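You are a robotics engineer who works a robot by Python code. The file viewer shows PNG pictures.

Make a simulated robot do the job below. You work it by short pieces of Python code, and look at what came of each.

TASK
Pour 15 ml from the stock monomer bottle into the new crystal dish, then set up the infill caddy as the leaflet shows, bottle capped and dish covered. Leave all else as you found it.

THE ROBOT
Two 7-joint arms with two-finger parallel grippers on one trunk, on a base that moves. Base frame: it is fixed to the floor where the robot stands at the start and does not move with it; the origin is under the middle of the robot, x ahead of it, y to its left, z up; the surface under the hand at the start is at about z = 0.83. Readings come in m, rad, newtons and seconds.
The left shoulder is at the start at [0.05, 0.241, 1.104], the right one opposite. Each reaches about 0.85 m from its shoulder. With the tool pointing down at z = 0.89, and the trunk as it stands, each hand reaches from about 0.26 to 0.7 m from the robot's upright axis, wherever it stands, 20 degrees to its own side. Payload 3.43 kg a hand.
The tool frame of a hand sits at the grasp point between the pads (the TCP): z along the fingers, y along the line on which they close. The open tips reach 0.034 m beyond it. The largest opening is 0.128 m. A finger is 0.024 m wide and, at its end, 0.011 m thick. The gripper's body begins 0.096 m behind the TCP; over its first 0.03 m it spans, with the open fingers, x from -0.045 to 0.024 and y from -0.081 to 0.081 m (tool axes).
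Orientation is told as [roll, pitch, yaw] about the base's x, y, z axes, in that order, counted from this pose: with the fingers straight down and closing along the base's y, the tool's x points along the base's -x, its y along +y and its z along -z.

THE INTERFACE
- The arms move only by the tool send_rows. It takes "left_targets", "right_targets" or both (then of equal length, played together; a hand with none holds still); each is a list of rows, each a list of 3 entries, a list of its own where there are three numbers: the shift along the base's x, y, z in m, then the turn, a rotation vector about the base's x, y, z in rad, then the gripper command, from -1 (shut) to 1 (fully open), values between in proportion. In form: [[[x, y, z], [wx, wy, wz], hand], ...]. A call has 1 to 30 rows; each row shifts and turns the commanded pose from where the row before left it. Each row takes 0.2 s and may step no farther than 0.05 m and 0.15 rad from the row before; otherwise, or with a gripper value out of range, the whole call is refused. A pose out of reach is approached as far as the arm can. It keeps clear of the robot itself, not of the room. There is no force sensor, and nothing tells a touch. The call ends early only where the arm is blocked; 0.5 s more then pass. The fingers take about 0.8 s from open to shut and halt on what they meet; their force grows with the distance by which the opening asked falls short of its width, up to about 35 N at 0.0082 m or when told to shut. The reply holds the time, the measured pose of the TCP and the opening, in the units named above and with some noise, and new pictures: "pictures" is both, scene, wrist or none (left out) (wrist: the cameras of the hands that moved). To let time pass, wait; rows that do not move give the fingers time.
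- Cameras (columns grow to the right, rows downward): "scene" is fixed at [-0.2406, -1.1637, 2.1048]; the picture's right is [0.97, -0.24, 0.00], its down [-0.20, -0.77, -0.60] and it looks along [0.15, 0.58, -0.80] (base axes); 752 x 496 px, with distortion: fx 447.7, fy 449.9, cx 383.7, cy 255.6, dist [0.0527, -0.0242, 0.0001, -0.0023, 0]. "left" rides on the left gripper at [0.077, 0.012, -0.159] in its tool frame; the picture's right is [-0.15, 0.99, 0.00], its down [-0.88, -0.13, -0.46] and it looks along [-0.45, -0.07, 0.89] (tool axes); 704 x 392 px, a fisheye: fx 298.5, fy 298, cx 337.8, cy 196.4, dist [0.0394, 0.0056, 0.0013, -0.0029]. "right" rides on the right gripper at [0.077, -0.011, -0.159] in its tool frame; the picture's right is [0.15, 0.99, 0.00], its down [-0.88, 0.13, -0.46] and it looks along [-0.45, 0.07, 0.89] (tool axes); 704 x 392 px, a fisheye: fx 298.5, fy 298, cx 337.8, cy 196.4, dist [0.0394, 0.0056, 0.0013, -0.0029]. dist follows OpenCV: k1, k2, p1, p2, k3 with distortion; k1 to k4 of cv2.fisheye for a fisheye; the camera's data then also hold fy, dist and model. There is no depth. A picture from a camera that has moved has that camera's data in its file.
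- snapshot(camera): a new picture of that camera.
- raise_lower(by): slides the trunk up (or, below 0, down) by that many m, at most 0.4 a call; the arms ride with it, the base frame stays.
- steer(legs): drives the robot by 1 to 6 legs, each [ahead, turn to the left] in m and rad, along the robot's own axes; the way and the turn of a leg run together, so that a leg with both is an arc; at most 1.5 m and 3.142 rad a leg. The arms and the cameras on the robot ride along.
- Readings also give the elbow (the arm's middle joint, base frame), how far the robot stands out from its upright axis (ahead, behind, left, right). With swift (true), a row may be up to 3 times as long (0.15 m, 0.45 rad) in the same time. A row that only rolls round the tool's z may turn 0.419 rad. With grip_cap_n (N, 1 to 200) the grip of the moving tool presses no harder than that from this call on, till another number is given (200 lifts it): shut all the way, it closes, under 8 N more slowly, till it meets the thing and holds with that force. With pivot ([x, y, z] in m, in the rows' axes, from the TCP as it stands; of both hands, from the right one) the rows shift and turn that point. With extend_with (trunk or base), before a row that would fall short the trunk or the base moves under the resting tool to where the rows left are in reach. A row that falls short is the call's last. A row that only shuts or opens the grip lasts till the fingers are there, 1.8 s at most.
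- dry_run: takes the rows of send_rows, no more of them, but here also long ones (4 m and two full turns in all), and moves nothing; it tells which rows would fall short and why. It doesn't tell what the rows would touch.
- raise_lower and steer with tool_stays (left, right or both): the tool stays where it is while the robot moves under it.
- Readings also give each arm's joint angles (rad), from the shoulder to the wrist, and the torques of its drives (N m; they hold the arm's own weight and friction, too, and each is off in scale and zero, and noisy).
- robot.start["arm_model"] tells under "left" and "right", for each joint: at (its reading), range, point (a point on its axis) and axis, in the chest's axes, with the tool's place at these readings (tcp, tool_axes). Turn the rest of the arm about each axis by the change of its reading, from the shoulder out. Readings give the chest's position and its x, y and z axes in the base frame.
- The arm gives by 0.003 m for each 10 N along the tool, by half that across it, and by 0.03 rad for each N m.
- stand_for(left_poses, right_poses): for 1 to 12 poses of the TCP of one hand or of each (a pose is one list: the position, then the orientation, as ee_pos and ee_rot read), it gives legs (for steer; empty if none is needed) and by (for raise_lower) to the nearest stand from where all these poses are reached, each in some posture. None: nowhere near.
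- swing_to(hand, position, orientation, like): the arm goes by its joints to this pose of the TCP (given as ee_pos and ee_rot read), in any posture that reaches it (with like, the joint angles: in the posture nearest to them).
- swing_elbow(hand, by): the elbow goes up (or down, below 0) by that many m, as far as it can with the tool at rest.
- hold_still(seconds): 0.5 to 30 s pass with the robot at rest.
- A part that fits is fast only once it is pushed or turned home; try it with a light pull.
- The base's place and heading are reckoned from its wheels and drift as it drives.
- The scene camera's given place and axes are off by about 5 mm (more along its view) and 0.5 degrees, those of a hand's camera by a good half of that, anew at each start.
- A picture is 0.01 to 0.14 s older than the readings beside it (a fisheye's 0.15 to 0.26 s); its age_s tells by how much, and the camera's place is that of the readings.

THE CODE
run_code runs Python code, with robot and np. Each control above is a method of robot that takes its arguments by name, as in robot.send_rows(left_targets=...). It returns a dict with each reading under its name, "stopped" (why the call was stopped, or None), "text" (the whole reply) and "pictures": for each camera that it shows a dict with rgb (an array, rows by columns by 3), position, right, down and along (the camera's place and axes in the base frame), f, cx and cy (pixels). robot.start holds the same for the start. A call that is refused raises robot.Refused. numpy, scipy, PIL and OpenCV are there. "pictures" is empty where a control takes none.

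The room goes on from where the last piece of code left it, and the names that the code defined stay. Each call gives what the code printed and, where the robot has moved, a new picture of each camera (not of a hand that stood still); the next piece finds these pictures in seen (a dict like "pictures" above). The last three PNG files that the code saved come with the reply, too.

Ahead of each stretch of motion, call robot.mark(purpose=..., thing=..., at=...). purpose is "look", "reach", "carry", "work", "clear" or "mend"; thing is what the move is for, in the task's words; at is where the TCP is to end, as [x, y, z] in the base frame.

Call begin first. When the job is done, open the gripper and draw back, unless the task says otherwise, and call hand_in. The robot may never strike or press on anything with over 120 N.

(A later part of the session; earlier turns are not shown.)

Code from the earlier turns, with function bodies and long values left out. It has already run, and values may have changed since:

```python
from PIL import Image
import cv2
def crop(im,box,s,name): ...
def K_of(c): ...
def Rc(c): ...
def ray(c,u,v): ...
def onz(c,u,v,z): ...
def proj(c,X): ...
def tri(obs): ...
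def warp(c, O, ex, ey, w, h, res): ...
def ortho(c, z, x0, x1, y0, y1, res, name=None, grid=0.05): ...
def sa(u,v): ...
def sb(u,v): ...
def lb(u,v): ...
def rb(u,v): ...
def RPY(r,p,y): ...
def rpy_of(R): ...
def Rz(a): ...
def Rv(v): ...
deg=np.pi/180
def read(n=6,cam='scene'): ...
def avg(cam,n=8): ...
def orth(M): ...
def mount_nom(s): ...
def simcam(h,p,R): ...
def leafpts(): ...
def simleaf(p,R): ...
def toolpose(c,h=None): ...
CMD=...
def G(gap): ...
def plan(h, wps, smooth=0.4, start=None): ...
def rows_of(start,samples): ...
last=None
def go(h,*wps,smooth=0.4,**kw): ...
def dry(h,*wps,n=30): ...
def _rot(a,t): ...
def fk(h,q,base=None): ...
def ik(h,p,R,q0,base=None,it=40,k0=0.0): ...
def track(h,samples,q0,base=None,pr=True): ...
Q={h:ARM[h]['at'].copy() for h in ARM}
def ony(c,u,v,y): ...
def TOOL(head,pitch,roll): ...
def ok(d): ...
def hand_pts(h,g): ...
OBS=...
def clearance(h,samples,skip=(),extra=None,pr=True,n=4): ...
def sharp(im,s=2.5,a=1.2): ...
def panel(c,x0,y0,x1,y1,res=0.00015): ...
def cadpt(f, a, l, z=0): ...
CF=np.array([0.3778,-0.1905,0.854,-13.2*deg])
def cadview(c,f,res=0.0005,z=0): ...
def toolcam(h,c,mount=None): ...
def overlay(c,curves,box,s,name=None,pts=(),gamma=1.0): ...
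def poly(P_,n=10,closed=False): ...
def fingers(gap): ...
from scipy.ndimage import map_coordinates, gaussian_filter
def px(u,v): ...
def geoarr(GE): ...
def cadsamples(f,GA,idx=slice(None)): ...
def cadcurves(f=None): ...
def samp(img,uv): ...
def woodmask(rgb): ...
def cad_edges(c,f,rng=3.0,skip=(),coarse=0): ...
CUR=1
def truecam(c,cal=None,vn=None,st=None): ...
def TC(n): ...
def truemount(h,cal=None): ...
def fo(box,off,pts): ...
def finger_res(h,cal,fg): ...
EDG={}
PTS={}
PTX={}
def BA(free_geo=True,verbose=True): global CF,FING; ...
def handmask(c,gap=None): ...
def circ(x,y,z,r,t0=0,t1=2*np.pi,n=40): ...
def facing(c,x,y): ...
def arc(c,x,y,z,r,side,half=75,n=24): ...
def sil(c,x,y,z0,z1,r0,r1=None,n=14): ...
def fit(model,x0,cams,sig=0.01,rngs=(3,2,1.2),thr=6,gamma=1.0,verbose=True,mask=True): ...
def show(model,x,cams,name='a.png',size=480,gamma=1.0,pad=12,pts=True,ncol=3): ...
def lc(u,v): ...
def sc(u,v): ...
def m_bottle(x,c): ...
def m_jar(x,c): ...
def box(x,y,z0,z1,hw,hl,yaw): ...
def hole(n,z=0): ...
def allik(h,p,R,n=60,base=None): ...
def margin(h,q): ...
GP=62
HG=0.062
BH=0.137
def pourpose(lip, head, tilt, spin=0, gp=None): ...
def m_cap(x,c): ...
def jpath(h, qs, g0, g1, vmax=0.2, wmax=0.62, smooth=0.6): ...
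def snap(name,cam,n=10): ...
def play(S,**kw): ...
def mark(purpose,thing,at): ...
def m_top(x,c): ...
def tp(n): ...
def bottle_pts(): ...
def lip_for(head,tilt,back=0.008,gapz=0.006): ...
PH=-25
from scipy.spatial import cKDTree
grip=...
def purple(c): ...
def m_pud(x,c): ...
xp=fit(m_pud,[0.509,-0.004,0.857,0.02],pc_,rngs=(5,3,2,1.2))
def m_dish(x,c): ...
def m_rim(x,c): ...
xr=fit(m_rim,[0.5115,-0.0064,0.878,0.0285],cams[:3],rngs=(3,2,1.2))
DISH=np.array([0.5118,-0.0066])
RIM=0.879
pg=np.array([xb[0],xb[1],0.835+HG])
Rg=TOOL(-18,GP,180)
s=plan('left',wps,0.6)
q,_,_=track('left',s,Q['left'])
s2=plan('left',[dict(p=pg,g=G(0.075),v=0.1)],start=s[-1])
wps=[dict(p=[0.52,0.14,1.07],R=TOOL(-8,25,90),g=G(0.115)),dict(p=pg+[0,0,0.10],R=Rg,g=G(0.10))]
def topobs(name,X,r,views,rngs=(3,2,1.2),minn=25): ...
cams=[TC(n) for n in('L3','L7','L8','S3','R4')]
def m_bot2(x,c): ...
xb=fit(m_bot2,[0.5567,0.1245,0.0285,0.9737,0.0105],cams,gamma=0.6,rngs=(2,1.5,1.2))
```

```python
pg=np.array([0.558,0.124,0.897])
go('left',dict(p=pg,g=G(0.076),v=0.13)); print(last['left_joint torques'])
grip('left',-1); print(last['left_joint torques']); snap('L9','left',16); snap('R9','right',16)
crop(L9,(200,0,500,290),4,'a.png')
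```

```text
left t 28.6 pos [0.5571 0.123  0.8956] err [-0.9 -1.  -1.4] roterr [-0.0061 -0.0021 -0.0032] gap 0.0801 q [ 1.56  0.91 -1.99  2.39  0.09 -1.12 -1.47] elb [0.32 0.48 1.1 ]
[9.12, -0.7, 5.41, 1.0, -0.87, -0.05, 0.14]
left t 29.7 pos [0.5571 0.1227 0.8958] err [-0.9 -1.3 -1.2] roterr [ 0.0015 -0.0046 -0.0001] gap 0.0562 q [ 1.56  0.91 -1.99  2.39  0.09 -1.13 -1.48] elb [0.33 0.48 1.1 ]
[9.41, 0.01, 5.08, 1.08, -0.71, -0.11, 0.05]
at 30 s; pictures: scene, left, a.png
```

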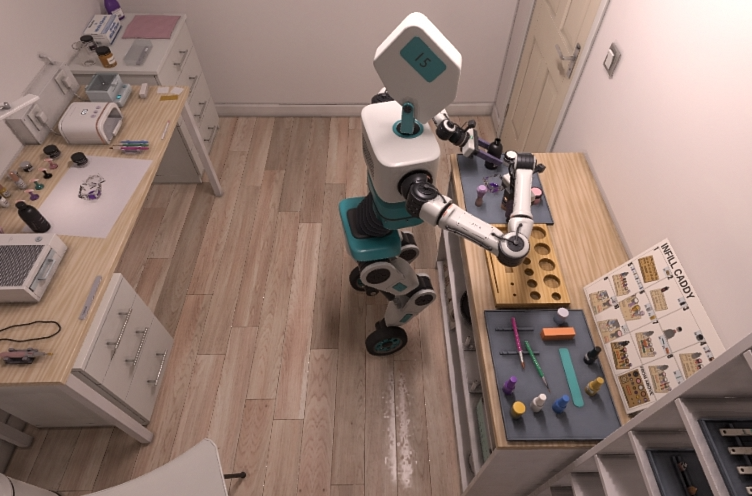

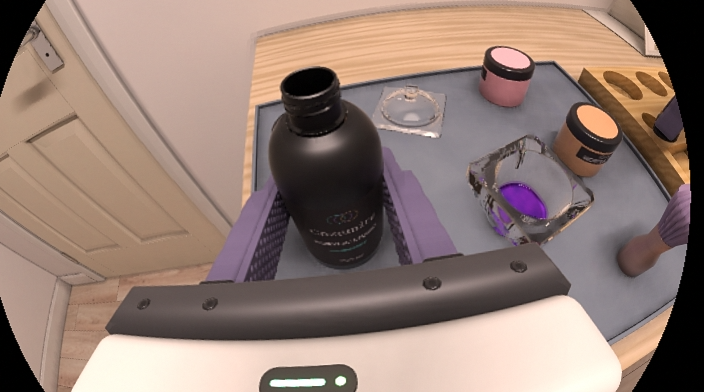

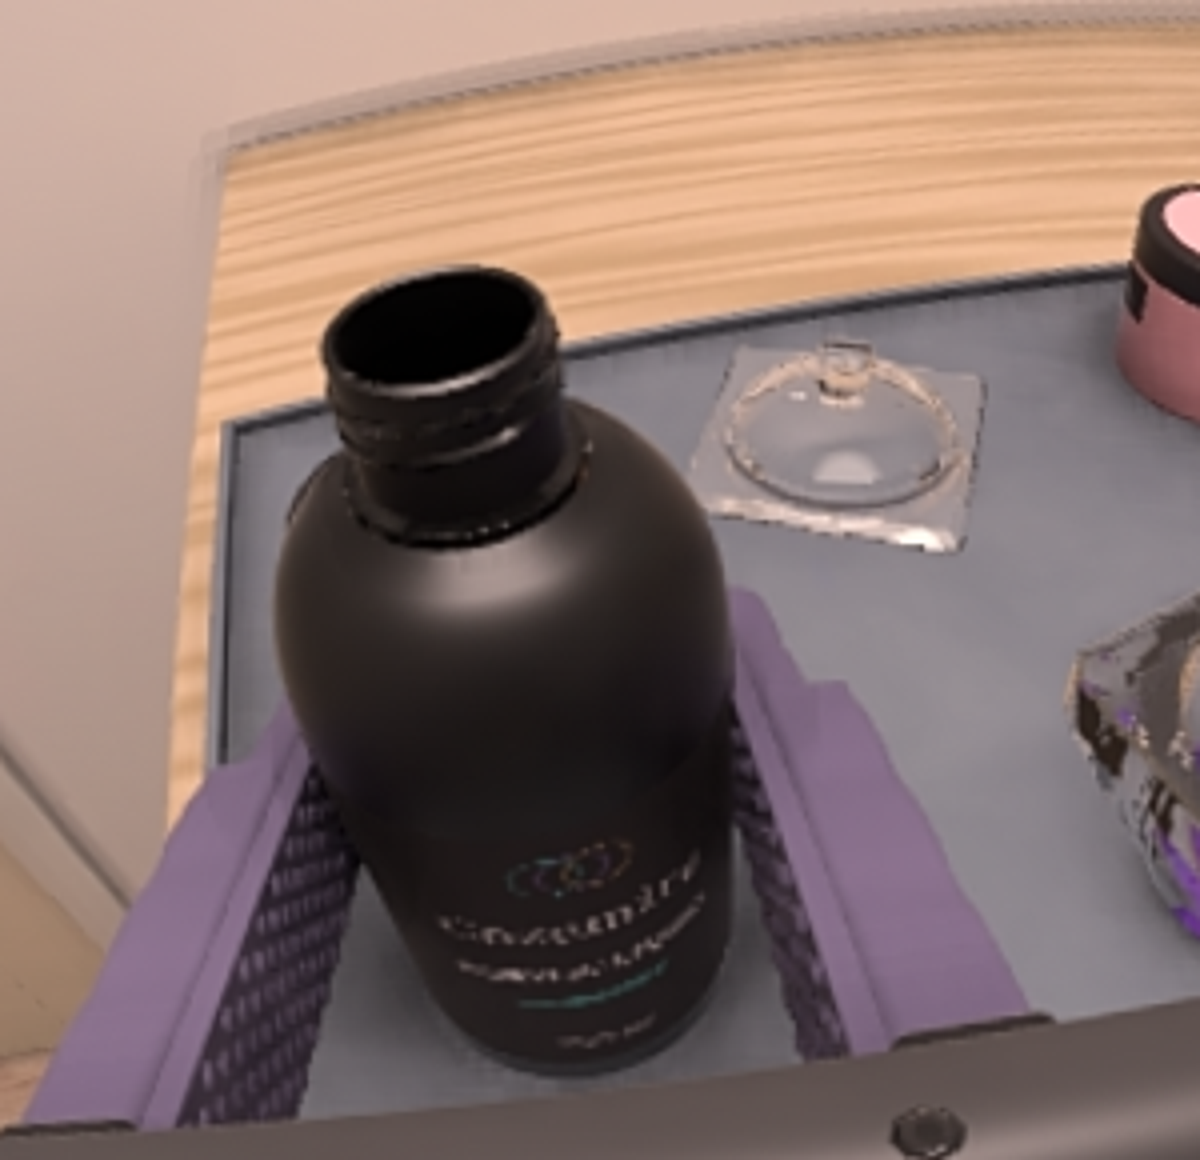

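```python
topobs('pjar',PTX['pjar'],0.0212,['L3','L7','L8','L9','S3']); topobs('ojar',PTX['ojar'],0.0212,['R1','R6','L8','L9','S3'])
EDG['L9']=cad_edges(TC('L9'),CF,2.0); BA()
def purple(c):
    f=c['rgb'].astype(float); d=dict(c); v=np.clip(255-f[...,1]*1.6,0,255); d['rgb']=np.repeat(v[...,None],3,2); return d
names=['R6','L9','L7','L3','L0']; cams=[TC(n) for n in names]; pc_=[purple(c) for c in cams]
def m_pud(x,c): return [arc(c,x[0],x[1],x[2],x[3],'far',70 if (c is pc_[0] or c is pc_[1]) else 90,30)]
xp=fit(m_pud,xp,pc_,rngs=(3,2,1.2))
def m_rim(x,c):
    if c is cams[0] or c is cams[1]: return [circ(x[0],x[1],x[2],x[3],n=70)]
    return [arc(c,x[0],x[1],x[2],x[3],'near',40,20)]
xr=fit(m_rim,xr,cams,rngs=(2,1.2))
show(m_dish,[*xr,0.035,0.03],cams[:3],'a.png',size=700,pts=False,ncol=2);
crop(L9,(455,120,610,260),9,'b.png')
```

```text
pjar ['L3', 'L7', 'L8', 'L9', 'S3']
ojar ['R1', 'R6', 'L8', 'L9', 'S3']
med res {'L0': 0.16, 'R0': 0.16, 'R1': 0.16, 'R2': 0.21, 'L3': 0.14, 'S3': 0.2, 'R6': 0.16, 'L8': 0.14, 'L9': 0.15, 'fingleft': 0.21, 'fingright': 0.4, 'pt': 0.21}
left [ 3.  -1.2  0.6 -5.   0.4  3.1] +- [0.3 0.4 1.  1.2 1.  1.2]
right [ 1.9  1.9  7.4  0.7 -4.9  0. ] +- [0.3 0.4 1.  1.4 1.2 1.2]
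scene [ 0.6 -1.5 -5.8  5.8  3.7  1.8] +- [4.4 4.4 4.7 2.5 2.9 2.9]
CF [ 0.3793 -0.1855  0.8577 -0.2346] -13.44125959765218 fing [ 1.042  -0.1639 -1.0767] stand {0: array([ 2.3, -0.8, -2.9])}
fit [ 0.5118 -0.0067  0.8463  0.023 ] +- [0.2 0.1 0.4 0.3] n [28, 29, 22, 28, 28] med px 0.38
fit [ 0.5119 -0.0067  0.8786  0.0298] +- [0.1 0.1 0.1 0.1] n [57, 62, 19, 20, 19] med px 0.34
at 30 s; pictures: a.png, b.png
```

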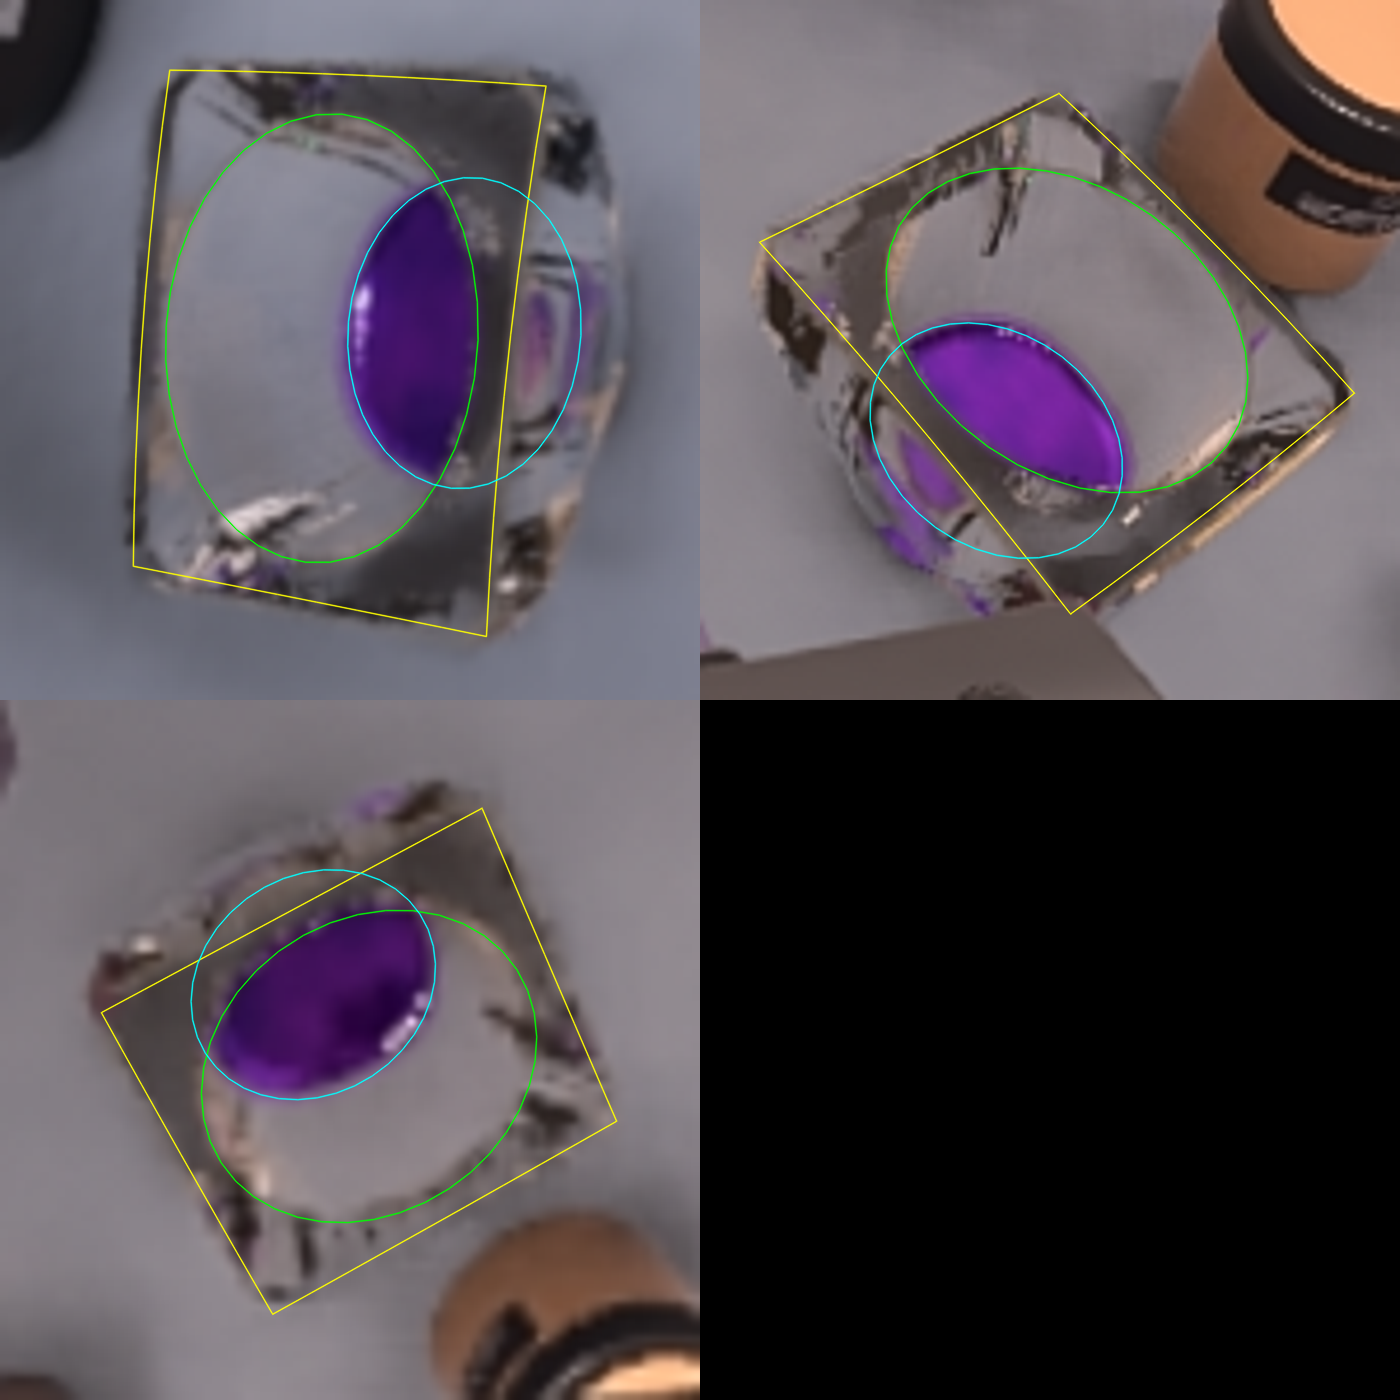

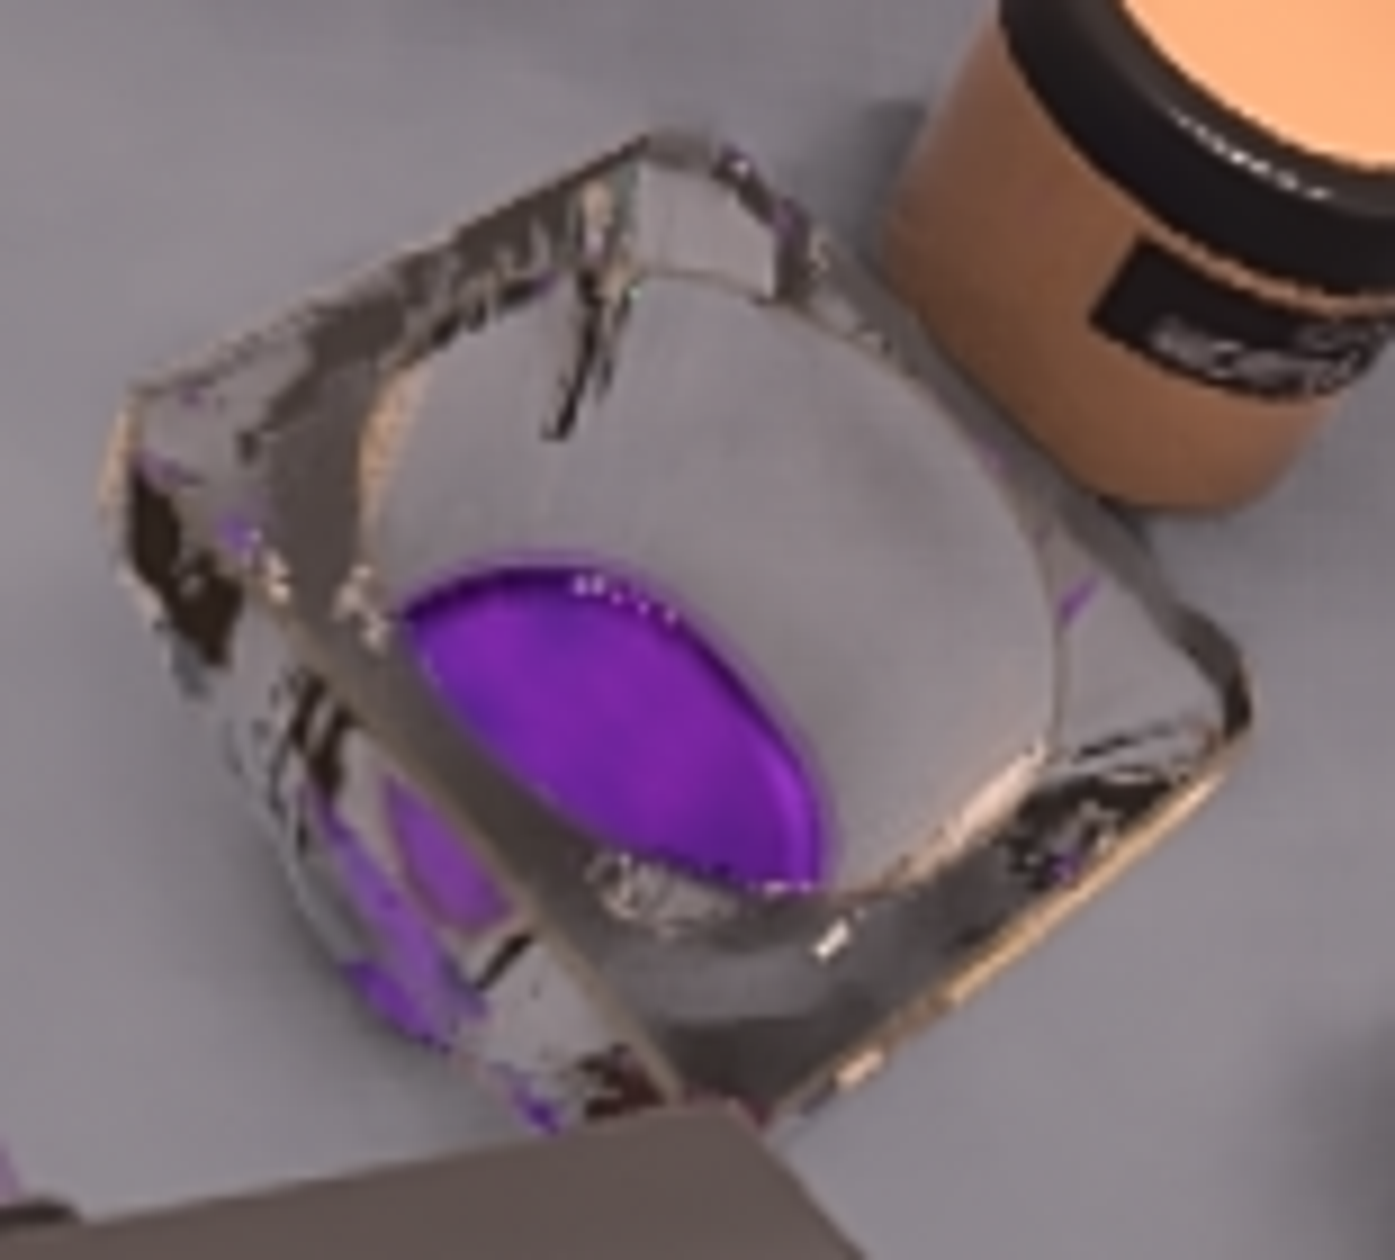

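```python
c=TC('L9')
def m_bot3(x,c): return sil(c,x[0],x[1],0.845,0.875,0.0286)+[circ(x[0],x[1],x[2],x[3]),arc(c,x[0],x[1],x[4],0.0275,'near',50)]
xb=fit(m_bot3,[0.558,0.1235,0.9725,0.0108,0.838],[c],sig=[.003,.003,.001,.002,.003],gamma=0.6)
PROF=np.array([[0,0.026],[0.003,0.0286],[0.088,0.0286],[0.096,0.0278],[0.104,0.0252],[0.111,0.0208],[0.116,0.0158],[0.1195,0.0115],[0.1375,0.011]])
def m_prof(x,c): return [circ(x[0],x[1],0.835+h_,r_) for h_,r_ in PROF]
ims=[show(m_prof,xb,[cc],None,size=700,gamma=0.55,pts=False) for cc in (c,TC('R4'))]
Image.fromarray(np.hstack(ims)).save('a.png')
def vol_at(tilt,wall=0.001,rl=0.0098):
    hs=np.linspace(0.002,0.1375,400); r_=np.interp(hs,*PROF.T)-wall; t=tilt*deg
    # liquid where x > x0(h); x toward the pouring side
    x0=rl-(0.1375-hs)/np.tan(t); u=np.clip(x0/r_,-1,1)
    return (r_**2*(np.arccos(u)-u*np.sqrt(1-u*u))).sum()*(hs[1]-hs[0])*1e6
print([(t,round(vol_at(t))) for t in (1,30,40,45,50,55,60,65,70,72,74,76,78,80,82,84,86,88,90,92,94)])
p,R=toolpose(L9); print(p,R.T@(np.array([xb[0],xb[1],xb[2]])-p),TOOL(0,GP,180).T@[0,0,BH-HG])
```

```text
fit [0.5561 0.1228 0.9721 0.0105 0.8402] +- [0.3 0.1 0.2 0.1 0.9] n [73] med px 0.21
[(1, 264), (30, 262), (40, 262), (45, 261), (50, 258), (55, 253), (60, 247), (65, 236), (70, 221), (72, 212), (74, 201), (76, 187), (78, 171), (80, 155), (82, 138), (84, 121), (86, 103), (88, 87), (90, 70), (92, 55), (94, 40)]
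[0.5566 0.1231 0.8946] [ 0.0683  0.0004 -0.0366] [ 0.0662  0.     -0.0352]
at 30 s; pictures: a.png
```

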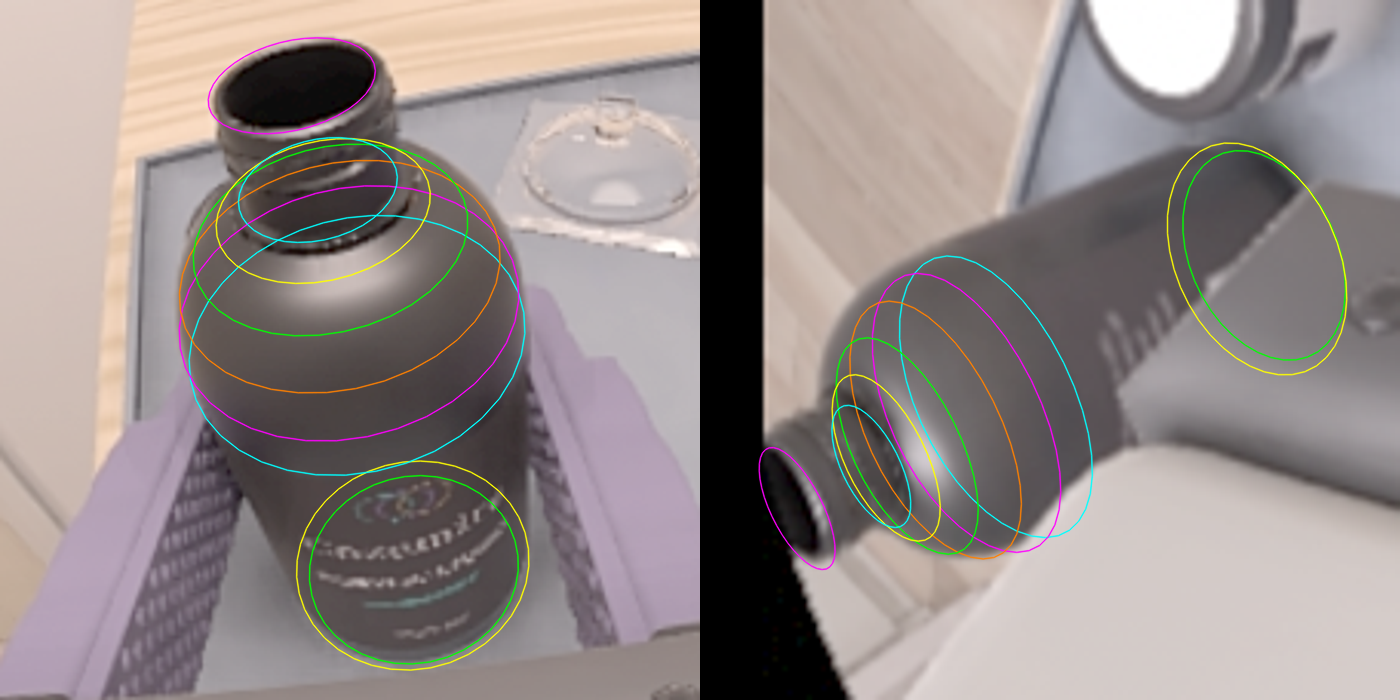

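```python
HG=0.0605; BH=0.1375; DISH=np.array([0.5119,-0.0067]); del OBS['bottle']
BT=bottle_pts()@TOOL(0,GP,180)
def pp(t,gapz=0.007):
    p,R=pourpose(lip_for(PH,t,back=0.005,gapz=gapz),PH,t); return dict(p=p,R=R)
for t in (48,60,70,75,80,85,90): print(t,lip_for(PH,t,back=0.005,gapz=0.007))
w48=pp(48)
wps=[dict(p=pg+[0,0,0.03],v=0.1),dict(p=[0.49,0.085,0.945],R=pourpose([0,0,0],-22,22)[1],v=0.12,w=0.4),dict(w48,v=0.08,w=0.35)]
s=plan('left',wps,0.6); clearance('left',s[3:],extra=BT); track('left',s,Q['left'])
def boxclear(samples,pts,cx,cy,hw,top,yaw=0.03):
    m=9
    for p,R,g in samples:
        W=(pts@R.T+p-[cx,cy,0])@Rz(yaw); d=np.maximum(np.stack([np.abs(W[:,0])-hw,np.abs(W[:,1])-hw,W[:,2]-top],1),-1); m=min(m,np.where(d.max(1)<0,d.max(1),np.linalg.norm(np.maximum(d,0),axis=1)).min())
    return m
print('dish box',boxclear(s,np.vstack([BT,hand_pts('left',G(0.057))]),*DISH,0.036,RIM))
def handgap(h,samples,extra=None):
    o='left' if h=='right' else 'right'; g=G(last[o+'_finger_gap']); T=cKDTree(hand_pts(o,g)@CMD[o][1].T+CMD[o][0])
    return min(T.query(hand_pts(h,g_ if g_>-1 else G(last[h+'_finger_gap']))@R.T+p)[0].min() for p,R,g_ in samples)
print('hands',handgap('left',s+[[pp(t)['p'],pp(t)['R'],-1] for t in(60,70,80,90)]))
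dry('left',*wps,pp(70),pp(92));
```

```text
48 [ 0.5074 -0.0046  0.9515]
60 [ 0.5074 -0.0046  0.9302]
70 [ 0.5074 -0.0046  0.9194]
75 [ 0.5074 -0.0046  0.9137]
80 [ 0.5074 -0.0046  0.9104]
85 [ 0.5074 -0.0046  0.9049]
90 [ 0.5074 -0.0046  0.9016]
left clear: dish 0.003@11, desk 0.015@12, wjar 0.040@0, dust 0.051@12
left err 0.0000 margin 0.05 minelbz 1.09 q [ 1.78  0.41 -1.66  2.1   1.5  -1.39 -1.87] elbow [0.41 0.35 1.16]
dish box 0.010087510188050066
hands 0.050056480497763914
21 every row is in reach
at 30 s; pictures: scene
```

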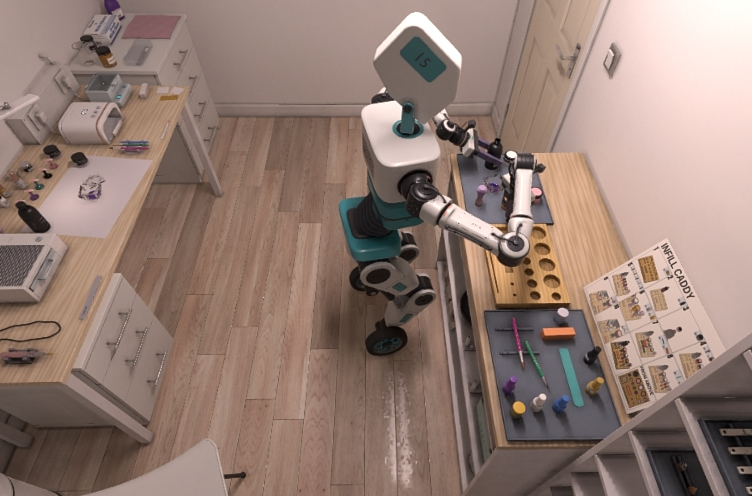

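```python
ts=np.arange(46,97,1.); zs=[lip_for(PH,t,back=0.005,gapz=0.008)[2] for t in ts]; LZ=np.polyfit(ts,zs,3); print(np.abs(np.polyval(LZ,ts)-zs).max())
def pp(t):
    p,R=pourpose([0.5074,-0.0046,np.polyval(LZ,t)],PH,t); return dict(p=p,R=R)
wps[-1].update(pp(50))
mark('carry','stock monomer bottle',wps[-1]['p'])
go('left',*wps,smooth=0.6); print(last['left_joint torques']); TILT=50
snap('L10','left',12); snap('R10','right',12)
crop(L10,(200,0,500,290),4,'a.png'); crop(R10,(0,0,200,160),6,'b.png')
```

```text
0.0020870291056465096
left t 33.5 pos [0.446  0.0244 0.9062] err [-1.8241  1.2193 -0.0574] roterr [-0.0046 -0.0029 -0.0019] gap 0.0562 q [ 1.89  0.39 -1.77  2.08  1.59 -1.3  -1.89] elb [0.4  0.34 1.19]
[12.04, -0.37, 6.14, -1.61, -0.24, 0.07, 0.14]
at 33 s; pictures: scene, left, a.png, b.png
```

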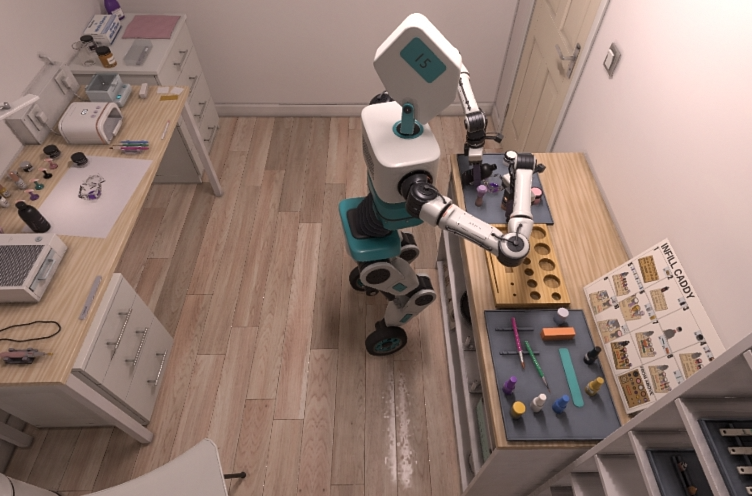

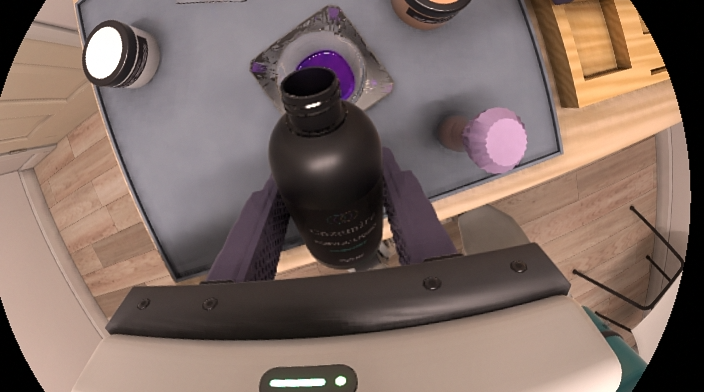

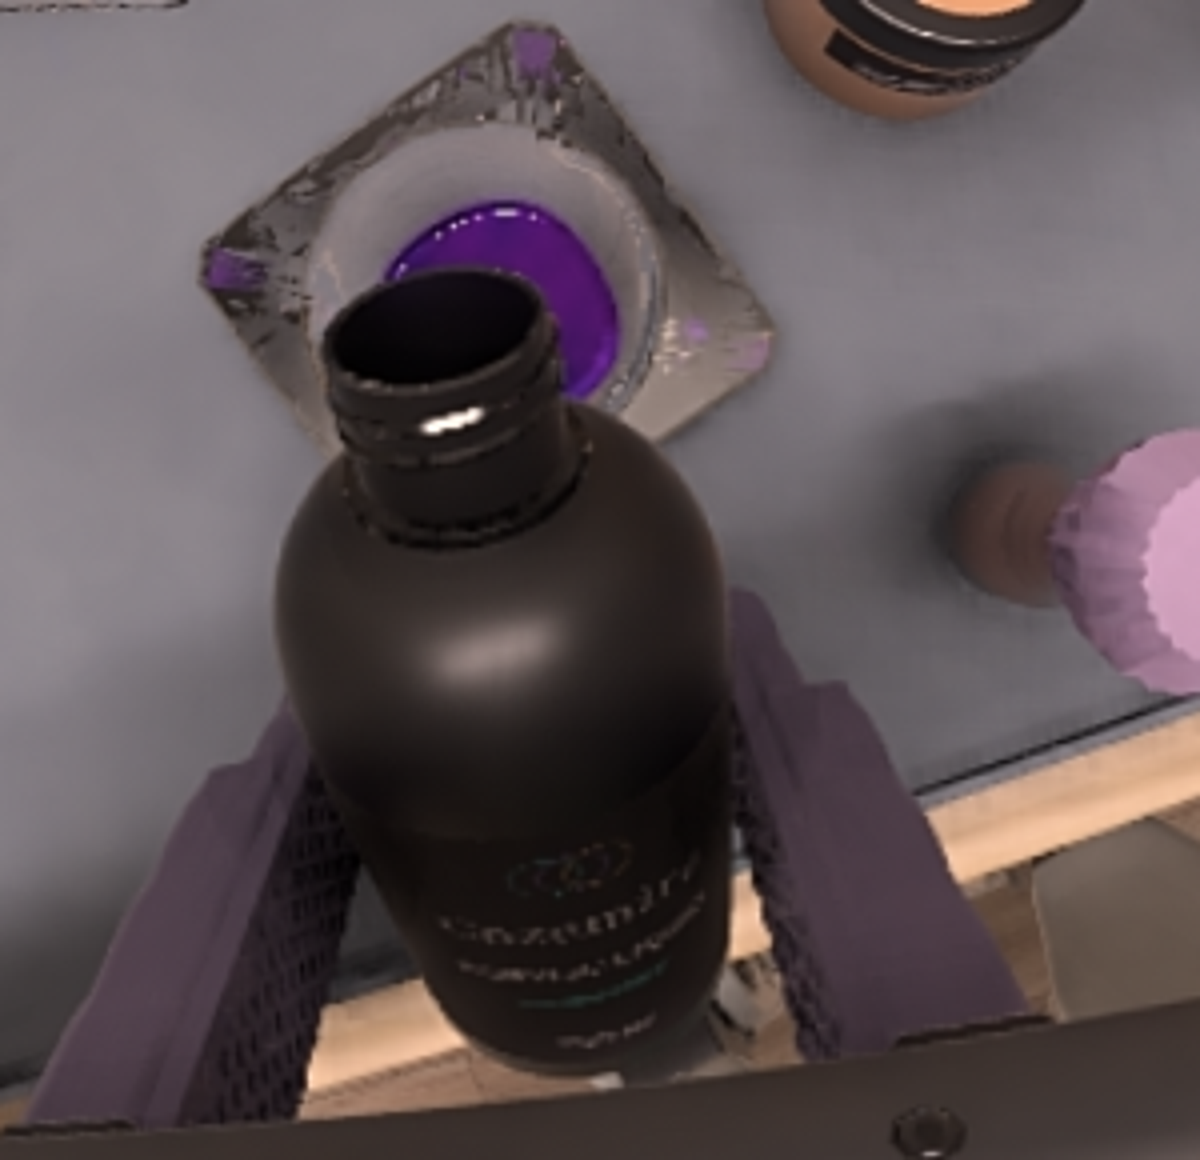

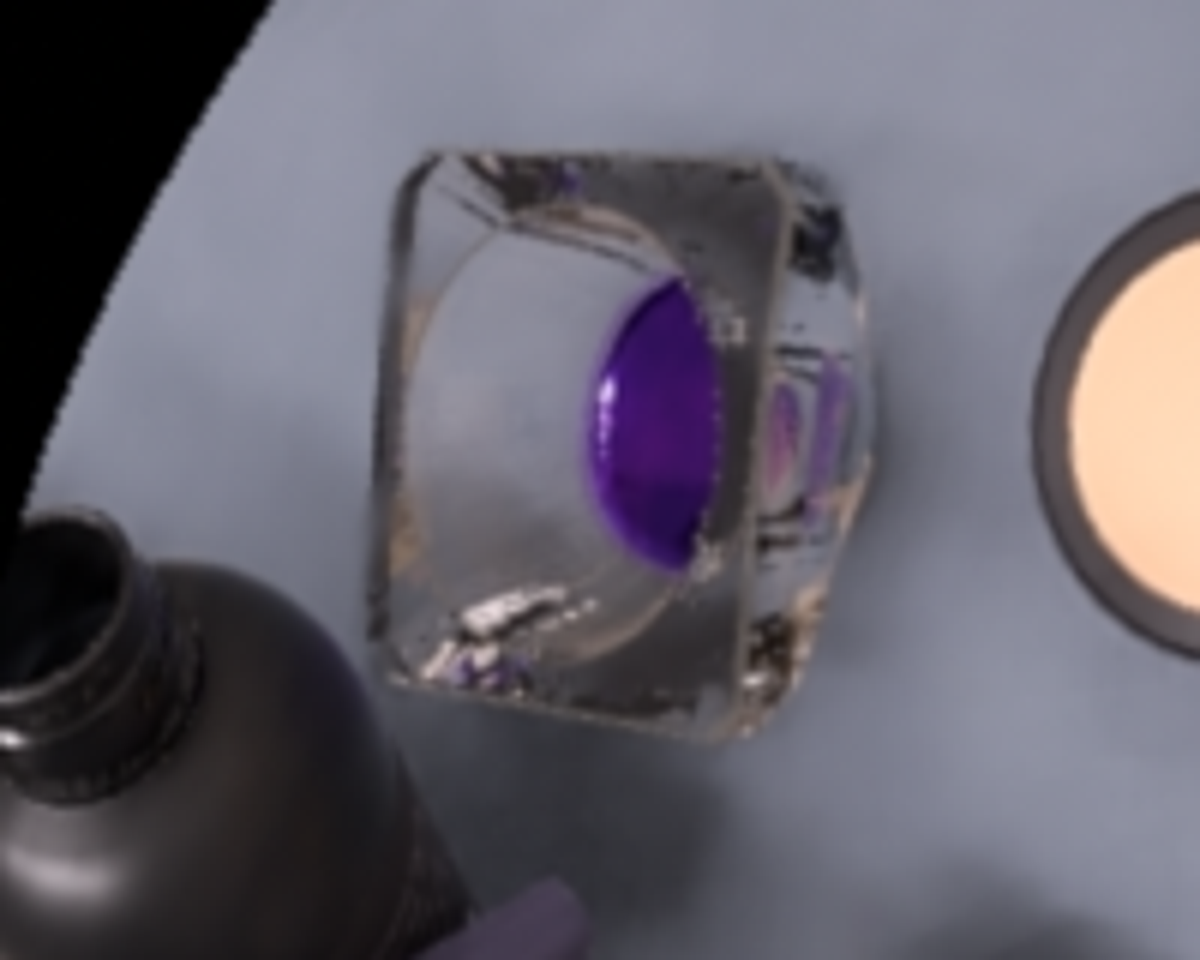

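```python
POUR=[]
def bottlemask(c,p,R):
    m=np.zeros(c['rgb'].shape[:2],np.uint8); W=(BT@R.T+p).reshape(24,16,3)
    for i in range(23): cv2.fillConvexPoly(m,cv2.convexHull(proj(c,W[i:i+2].reshape(-1,3)).round().astype(np.int32)),1)
    return cv2.dilate(m,np.ones((7,7),np.uint8))
def purp(rgb):
    f=rgb.astype(float); return (f[...,2]-f[...,1]>25)&(f[...,2]>1.45*f[...,1])
def record(tag):
    r_=avg('right',3); l_=avg('left',2); r_['stand']=l_['stand']=CUR
    POUR.append(dict(tag=tag,tilt=TILT,t=last['t'],R=r_,L=l_,pose=(CMD['left'][0].copy(),CMD['left'][1].copy()),meas=rpy_of(toolpose(l_)[1])))
    e=POUR[-1]; c=TC('R6'); roi=np.zeros((392,704),np.uint8); cv2.fillConvexPoly(roi,proj(c,circ(*DISH,0.8786,0.028)).round().astype(np.int32),1)
    e['bm']=bottlemask(c,*e['pose']); e['pa']=int((purp(r_['rgb'])&(roi>0)).sum()); e['chg']=0
    ax=toolpose(l_)[1]@TOOL(0,GP,180).T@[0,0,1]; e['mt']=np.arccos(ax[2])/deg
    if len(POUR)>1:
        o=POUR[-2]; a=gaussian_filter(r_['rgb'].astype(float),(1,1,0)); b=gaussian_filter(o['R']['rgb'].astype(float),(1,1,0)); m=(roi>0)&(e['bm']==0)&(o['bm']==0)
        d=a-b*(a[m].mean()/b[m].mean()); e['chg']=int(((np.abs(d).max(2)>14)&m).sum())
    print(tag,'t',e['t'],'tilt %.2f meas %.2f'%(TILT,e['mt']),'purple',e['pa'],'changed',e['chg']); return e
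def montage(es,name='a.png',s=3):
    rows=[]
    for e in es:
        a=cv2.resize(e['R']['rgb'][15:135,20:160],None,fx=s,fy=s,interpolation=cv2.INTER_CUBIC); b=cv2.resize(e['L']['rgb'][0:120,250:390],None,fx=s,fy=s,interpolation=cv2.INTER_CUBIC)
        im=np.vstack([a,b]).copy(); cv2.putText(im,'%.1f t%.1f'%(e['tilt'],e['t']),(5,20),0,0.6,(255,255,0),1); rows.append(im)
    Image.fromarray(np.hstack(rows)).save(name)
def tilt_to(t,rate=6.0):
    global TILT
    n=max(1,int(np.ceil(abs(t-TILT)/rate/0.2))); s=[[pp(x)['p'],pp(x)['R'],-1] for x in np.linspace(TILT,t,n+1)[1:]]
    play({'left':s},verbose=False); TILT=t
mark('work','stock monomer bottle',pp(80)['p'])
record('start')
for t in (58,63,66.5,69,71):
    tilt_to(t); e=record('step')
    if e['chg']>25 or e['pa']>POUR[-2]['pa']*1.05: break
montage(POUR[-4:])
```

```text
start t 33.5 tilt 50.00 meas 49.79 purple 813 changed 0
step t 35.2 tilt 58.00 meas 58.07 purple 826 changed 193
at 35 s; pictures: scene, left, a.png
```

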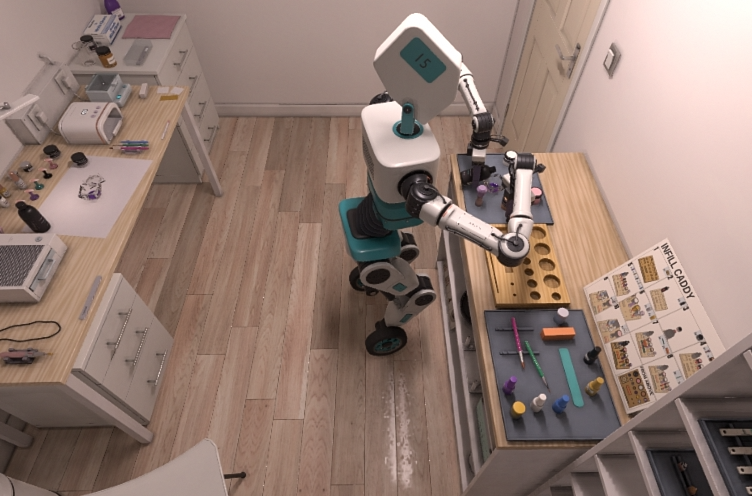

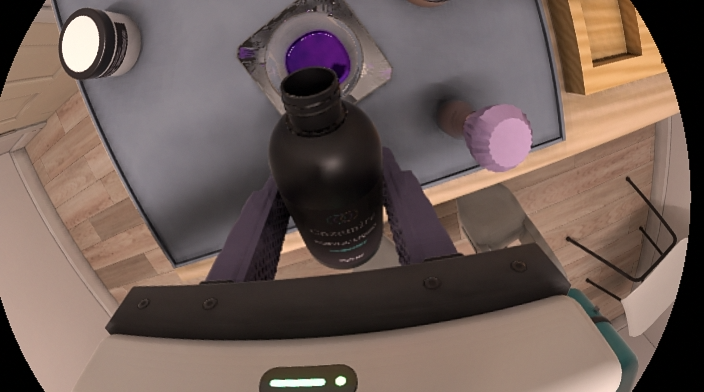

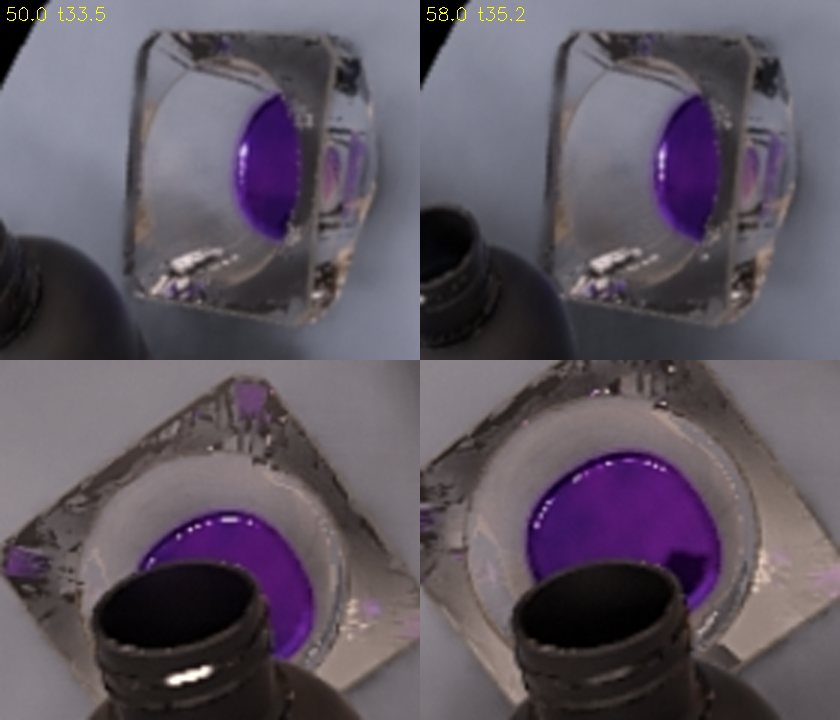

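```python
snap('L11','left',16)
def dishview(c,z,res=0.0001,hw=0.04):
    ex=Rz(0.03)@[1,0,0]; ey=Rz(0.03)@[0,1,0]; im=warp(c,np.array([*DISH,z])+hw*ex+hw*ey,-ey,-ex,2*hw,2*hw,res).copy(); n=im.shape[0]
    for r_ in (0.02,0.025,0.03): cv2.circle(im,(n//2,n//2),int(r_/res),(0,255,0),1)
    return im
Image.fromarray(np.hstack([dishview(TC('L11'),0.846,0.00012),dishview(TC('R6'),0.846,0.00012)])).save('b.png')
REF=R10['rgb']
def reg(rgb):
    g=lambda x:cv2.cvtColor(x,cv2.COLOR_RGB2GRAY).astype(np.float32)[10:130,110:290]
    M=np.eye(2,3,dtype=np.float32); _,M=cv2.findTransformECC(g(REF),g(rgb),M,cv2.MOTION_TRANSLATION,(3,60,1e-5),None,3)
    return cv2.warpAffine(rgb,M,(704,392),flags=cv2.INTER_CUBIC|cv2.WARP_INVERSE_MAP),M[:,2]
for e in POUR: e['R']['rgb'],sh=reg(e['R']['rgb']); print(sh)
def record(tag,nr=3,nl=2):
    r_=avg('right',nr); l_=avg('left',nl); r_['stand']=l_['stand']=CUR; r_['rgb'],sh=reg(r_['rgb'])
    POUR.append(dict(tag=tag,tilt=TILT,t=last['t'],R=r_,L=l_,pose=(CMD['left'][0].copy(),CMD['left'][1].copy())))
    e=POUR[-1]; c=TC('R6'); roi=np.zeros((392,704),np.uint8); cv2.fillConvexPoly(roi,proj(c,circ(*DISH,0.8786,0.028)).round().astype(np.int32),1)
    e['bm']=bottlemask(c,*e['pose']); e['pa']=int((purp(r_['rgb'])&(roi>0)).sum()); roi[:50]=0; roi[94:]=0
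    ax=toolpose(l_)[1]@TOOL(0,GP,180).T@[0,0,1]; e['mt']=np.arccos(ax[2])/deg
    o=POUR[-2]; a=gaussian_filter(r_['rgb'].astype(float),(1.2,1.2,0)); b=gaussian_filter(o['R']['rgb'].astype(float),(1.2,1.2,0)); m=(roi>0)&(e['bm']==0)&(o['bm']==0)
    d=a-b*(a[m].mean()/b[m].mean()); e['chg']=int(((np.abs(d).max(2)>14)&m).sum())
    print(tag,'t',e['t'],'tilt %.2f meas %.2f'%(TILT,e['mt']),'purple',e['pa'],'changed',e['chg'],sh.round(2)); return e
for t in (63,66.5,69,71):
    tilt_to(t); e=record('step')
    if e['chg']>40 or e['pa']>POUR[-2]['pa']*1.05: break
montage(POUR[-4:])
```

```text
[-0.0029 -0.0015]
[-0.3429 -0.0299]
step t 36.6 tilt 63.00 meas 63.16 purple 805 changed 19 [-0.1   0.18]
step t 37.5 tilt 66.50 meas 66.48 purple 809 changed 12 [-0.2   0.34]
step t 38.5 tilt 69.00 meas 69.01 purple 803 changed 4 [-0.    0.15]
step t 39.3 tilt 71.00 meas 71.08 purple 811 changed 0 [0.11 0.08]
at 39 s; pictures: scene, left, b.png, a.png
```

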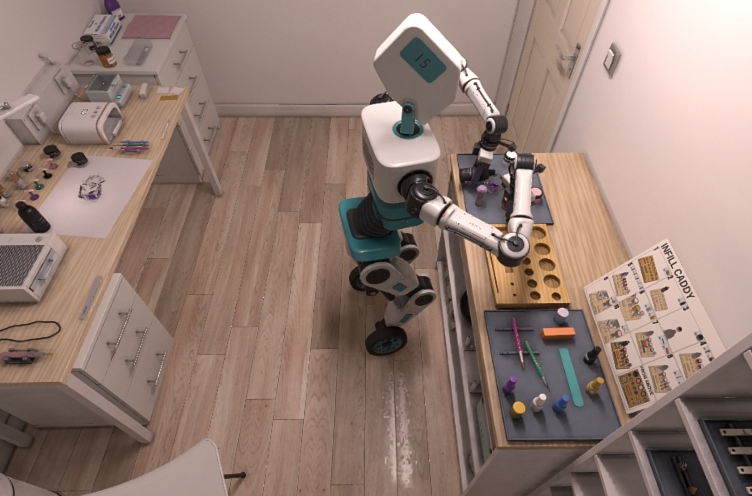

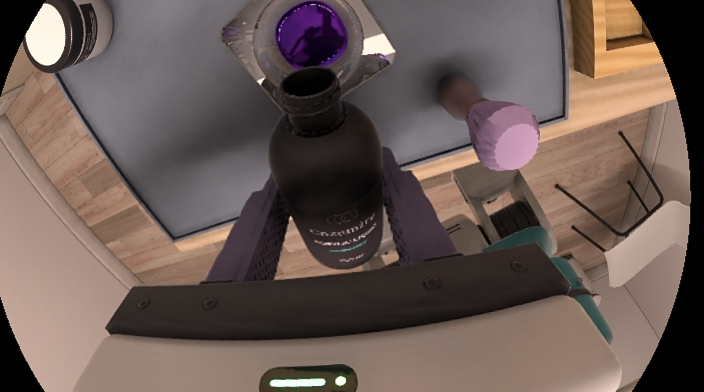

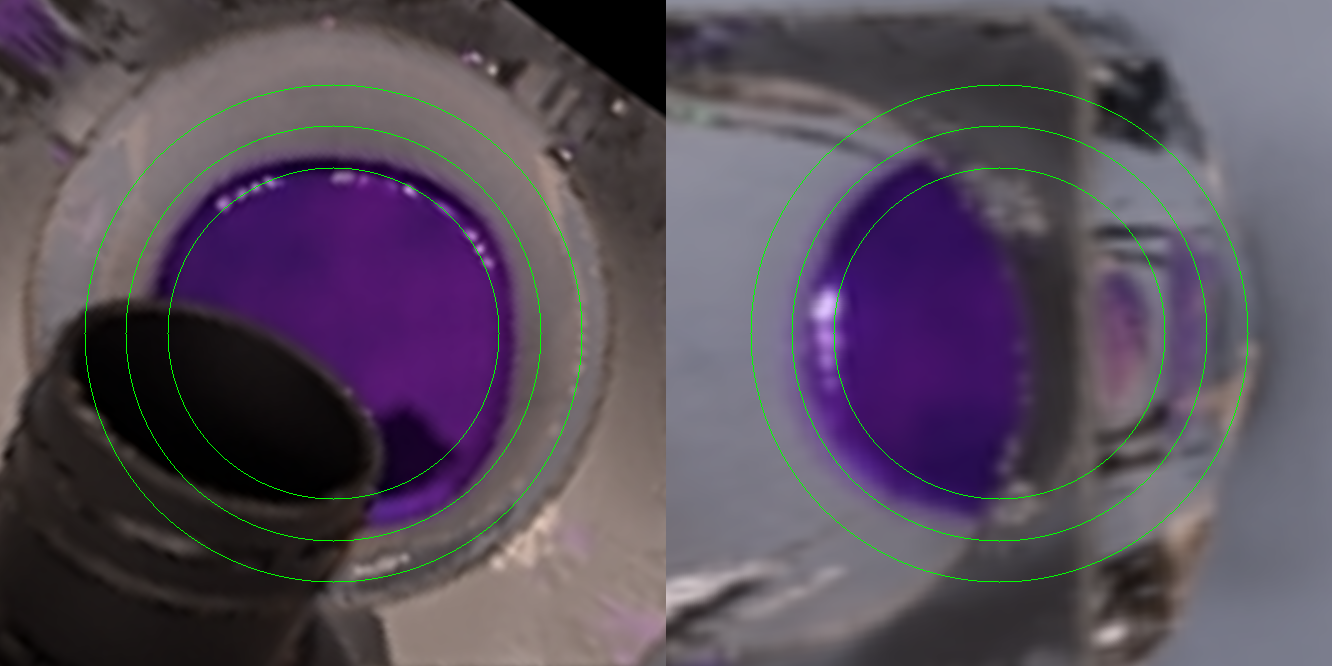

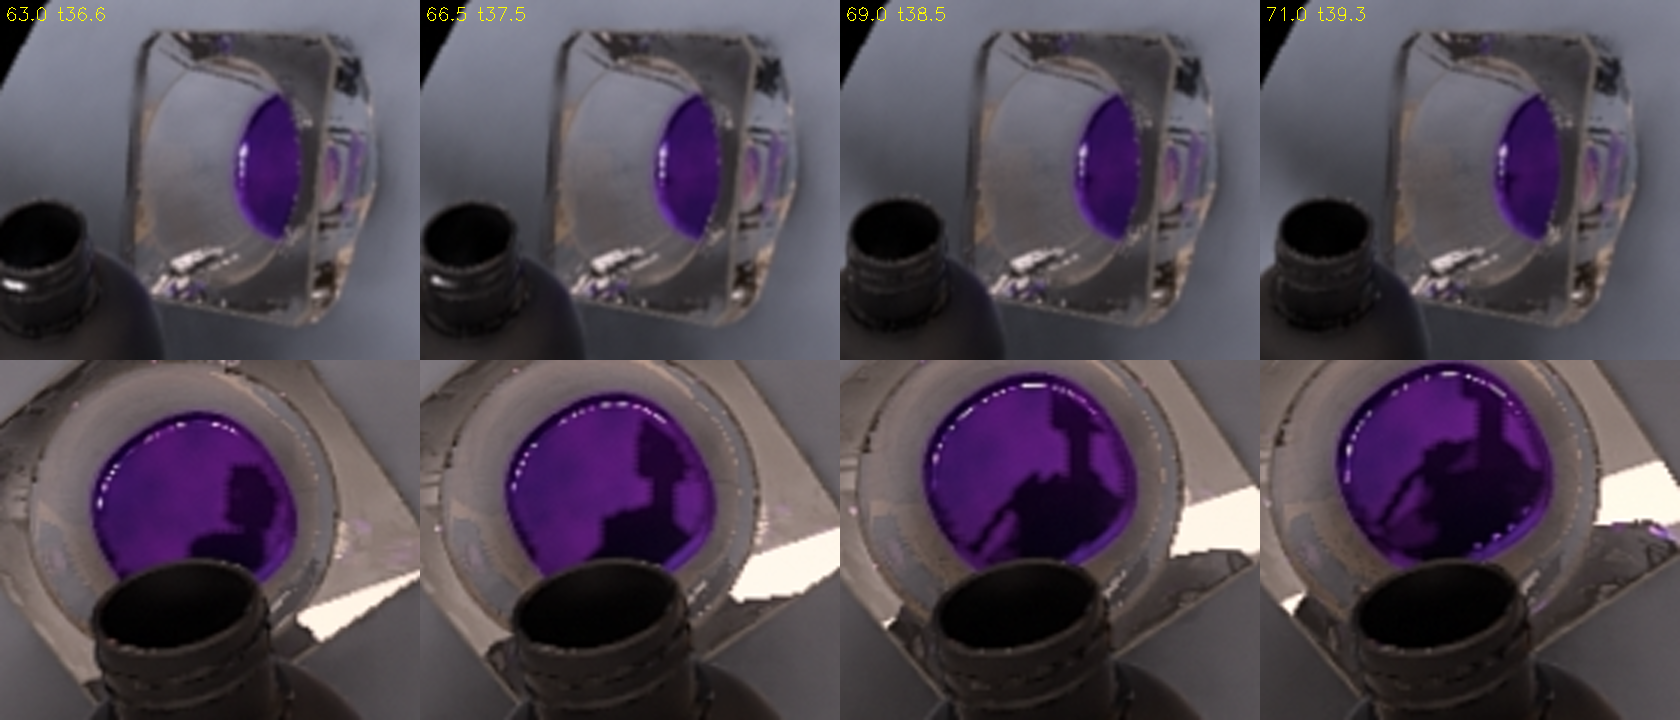

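```python
def steps(ts):
    k=0
    for t in ts:
        tilt_to(t); e=record('step'); k+=1
        if e['chg']>25 or e['pa']>POUR[-2]['pa']*1.04: break
    montage(POUR[-k-1:],s=4 if k<3 else 3)
steps((72.5,73.8))
```

```text
step t 40.2 tilt 72.50 meas 72.35 purple 806 changed 0 [0.04 0.04]
step t 40.9 tilt 73.80 meas 73.73 purple 804 changed 0 [-0.03  0.21]
at 41 s; pictures: scene, a.png
```

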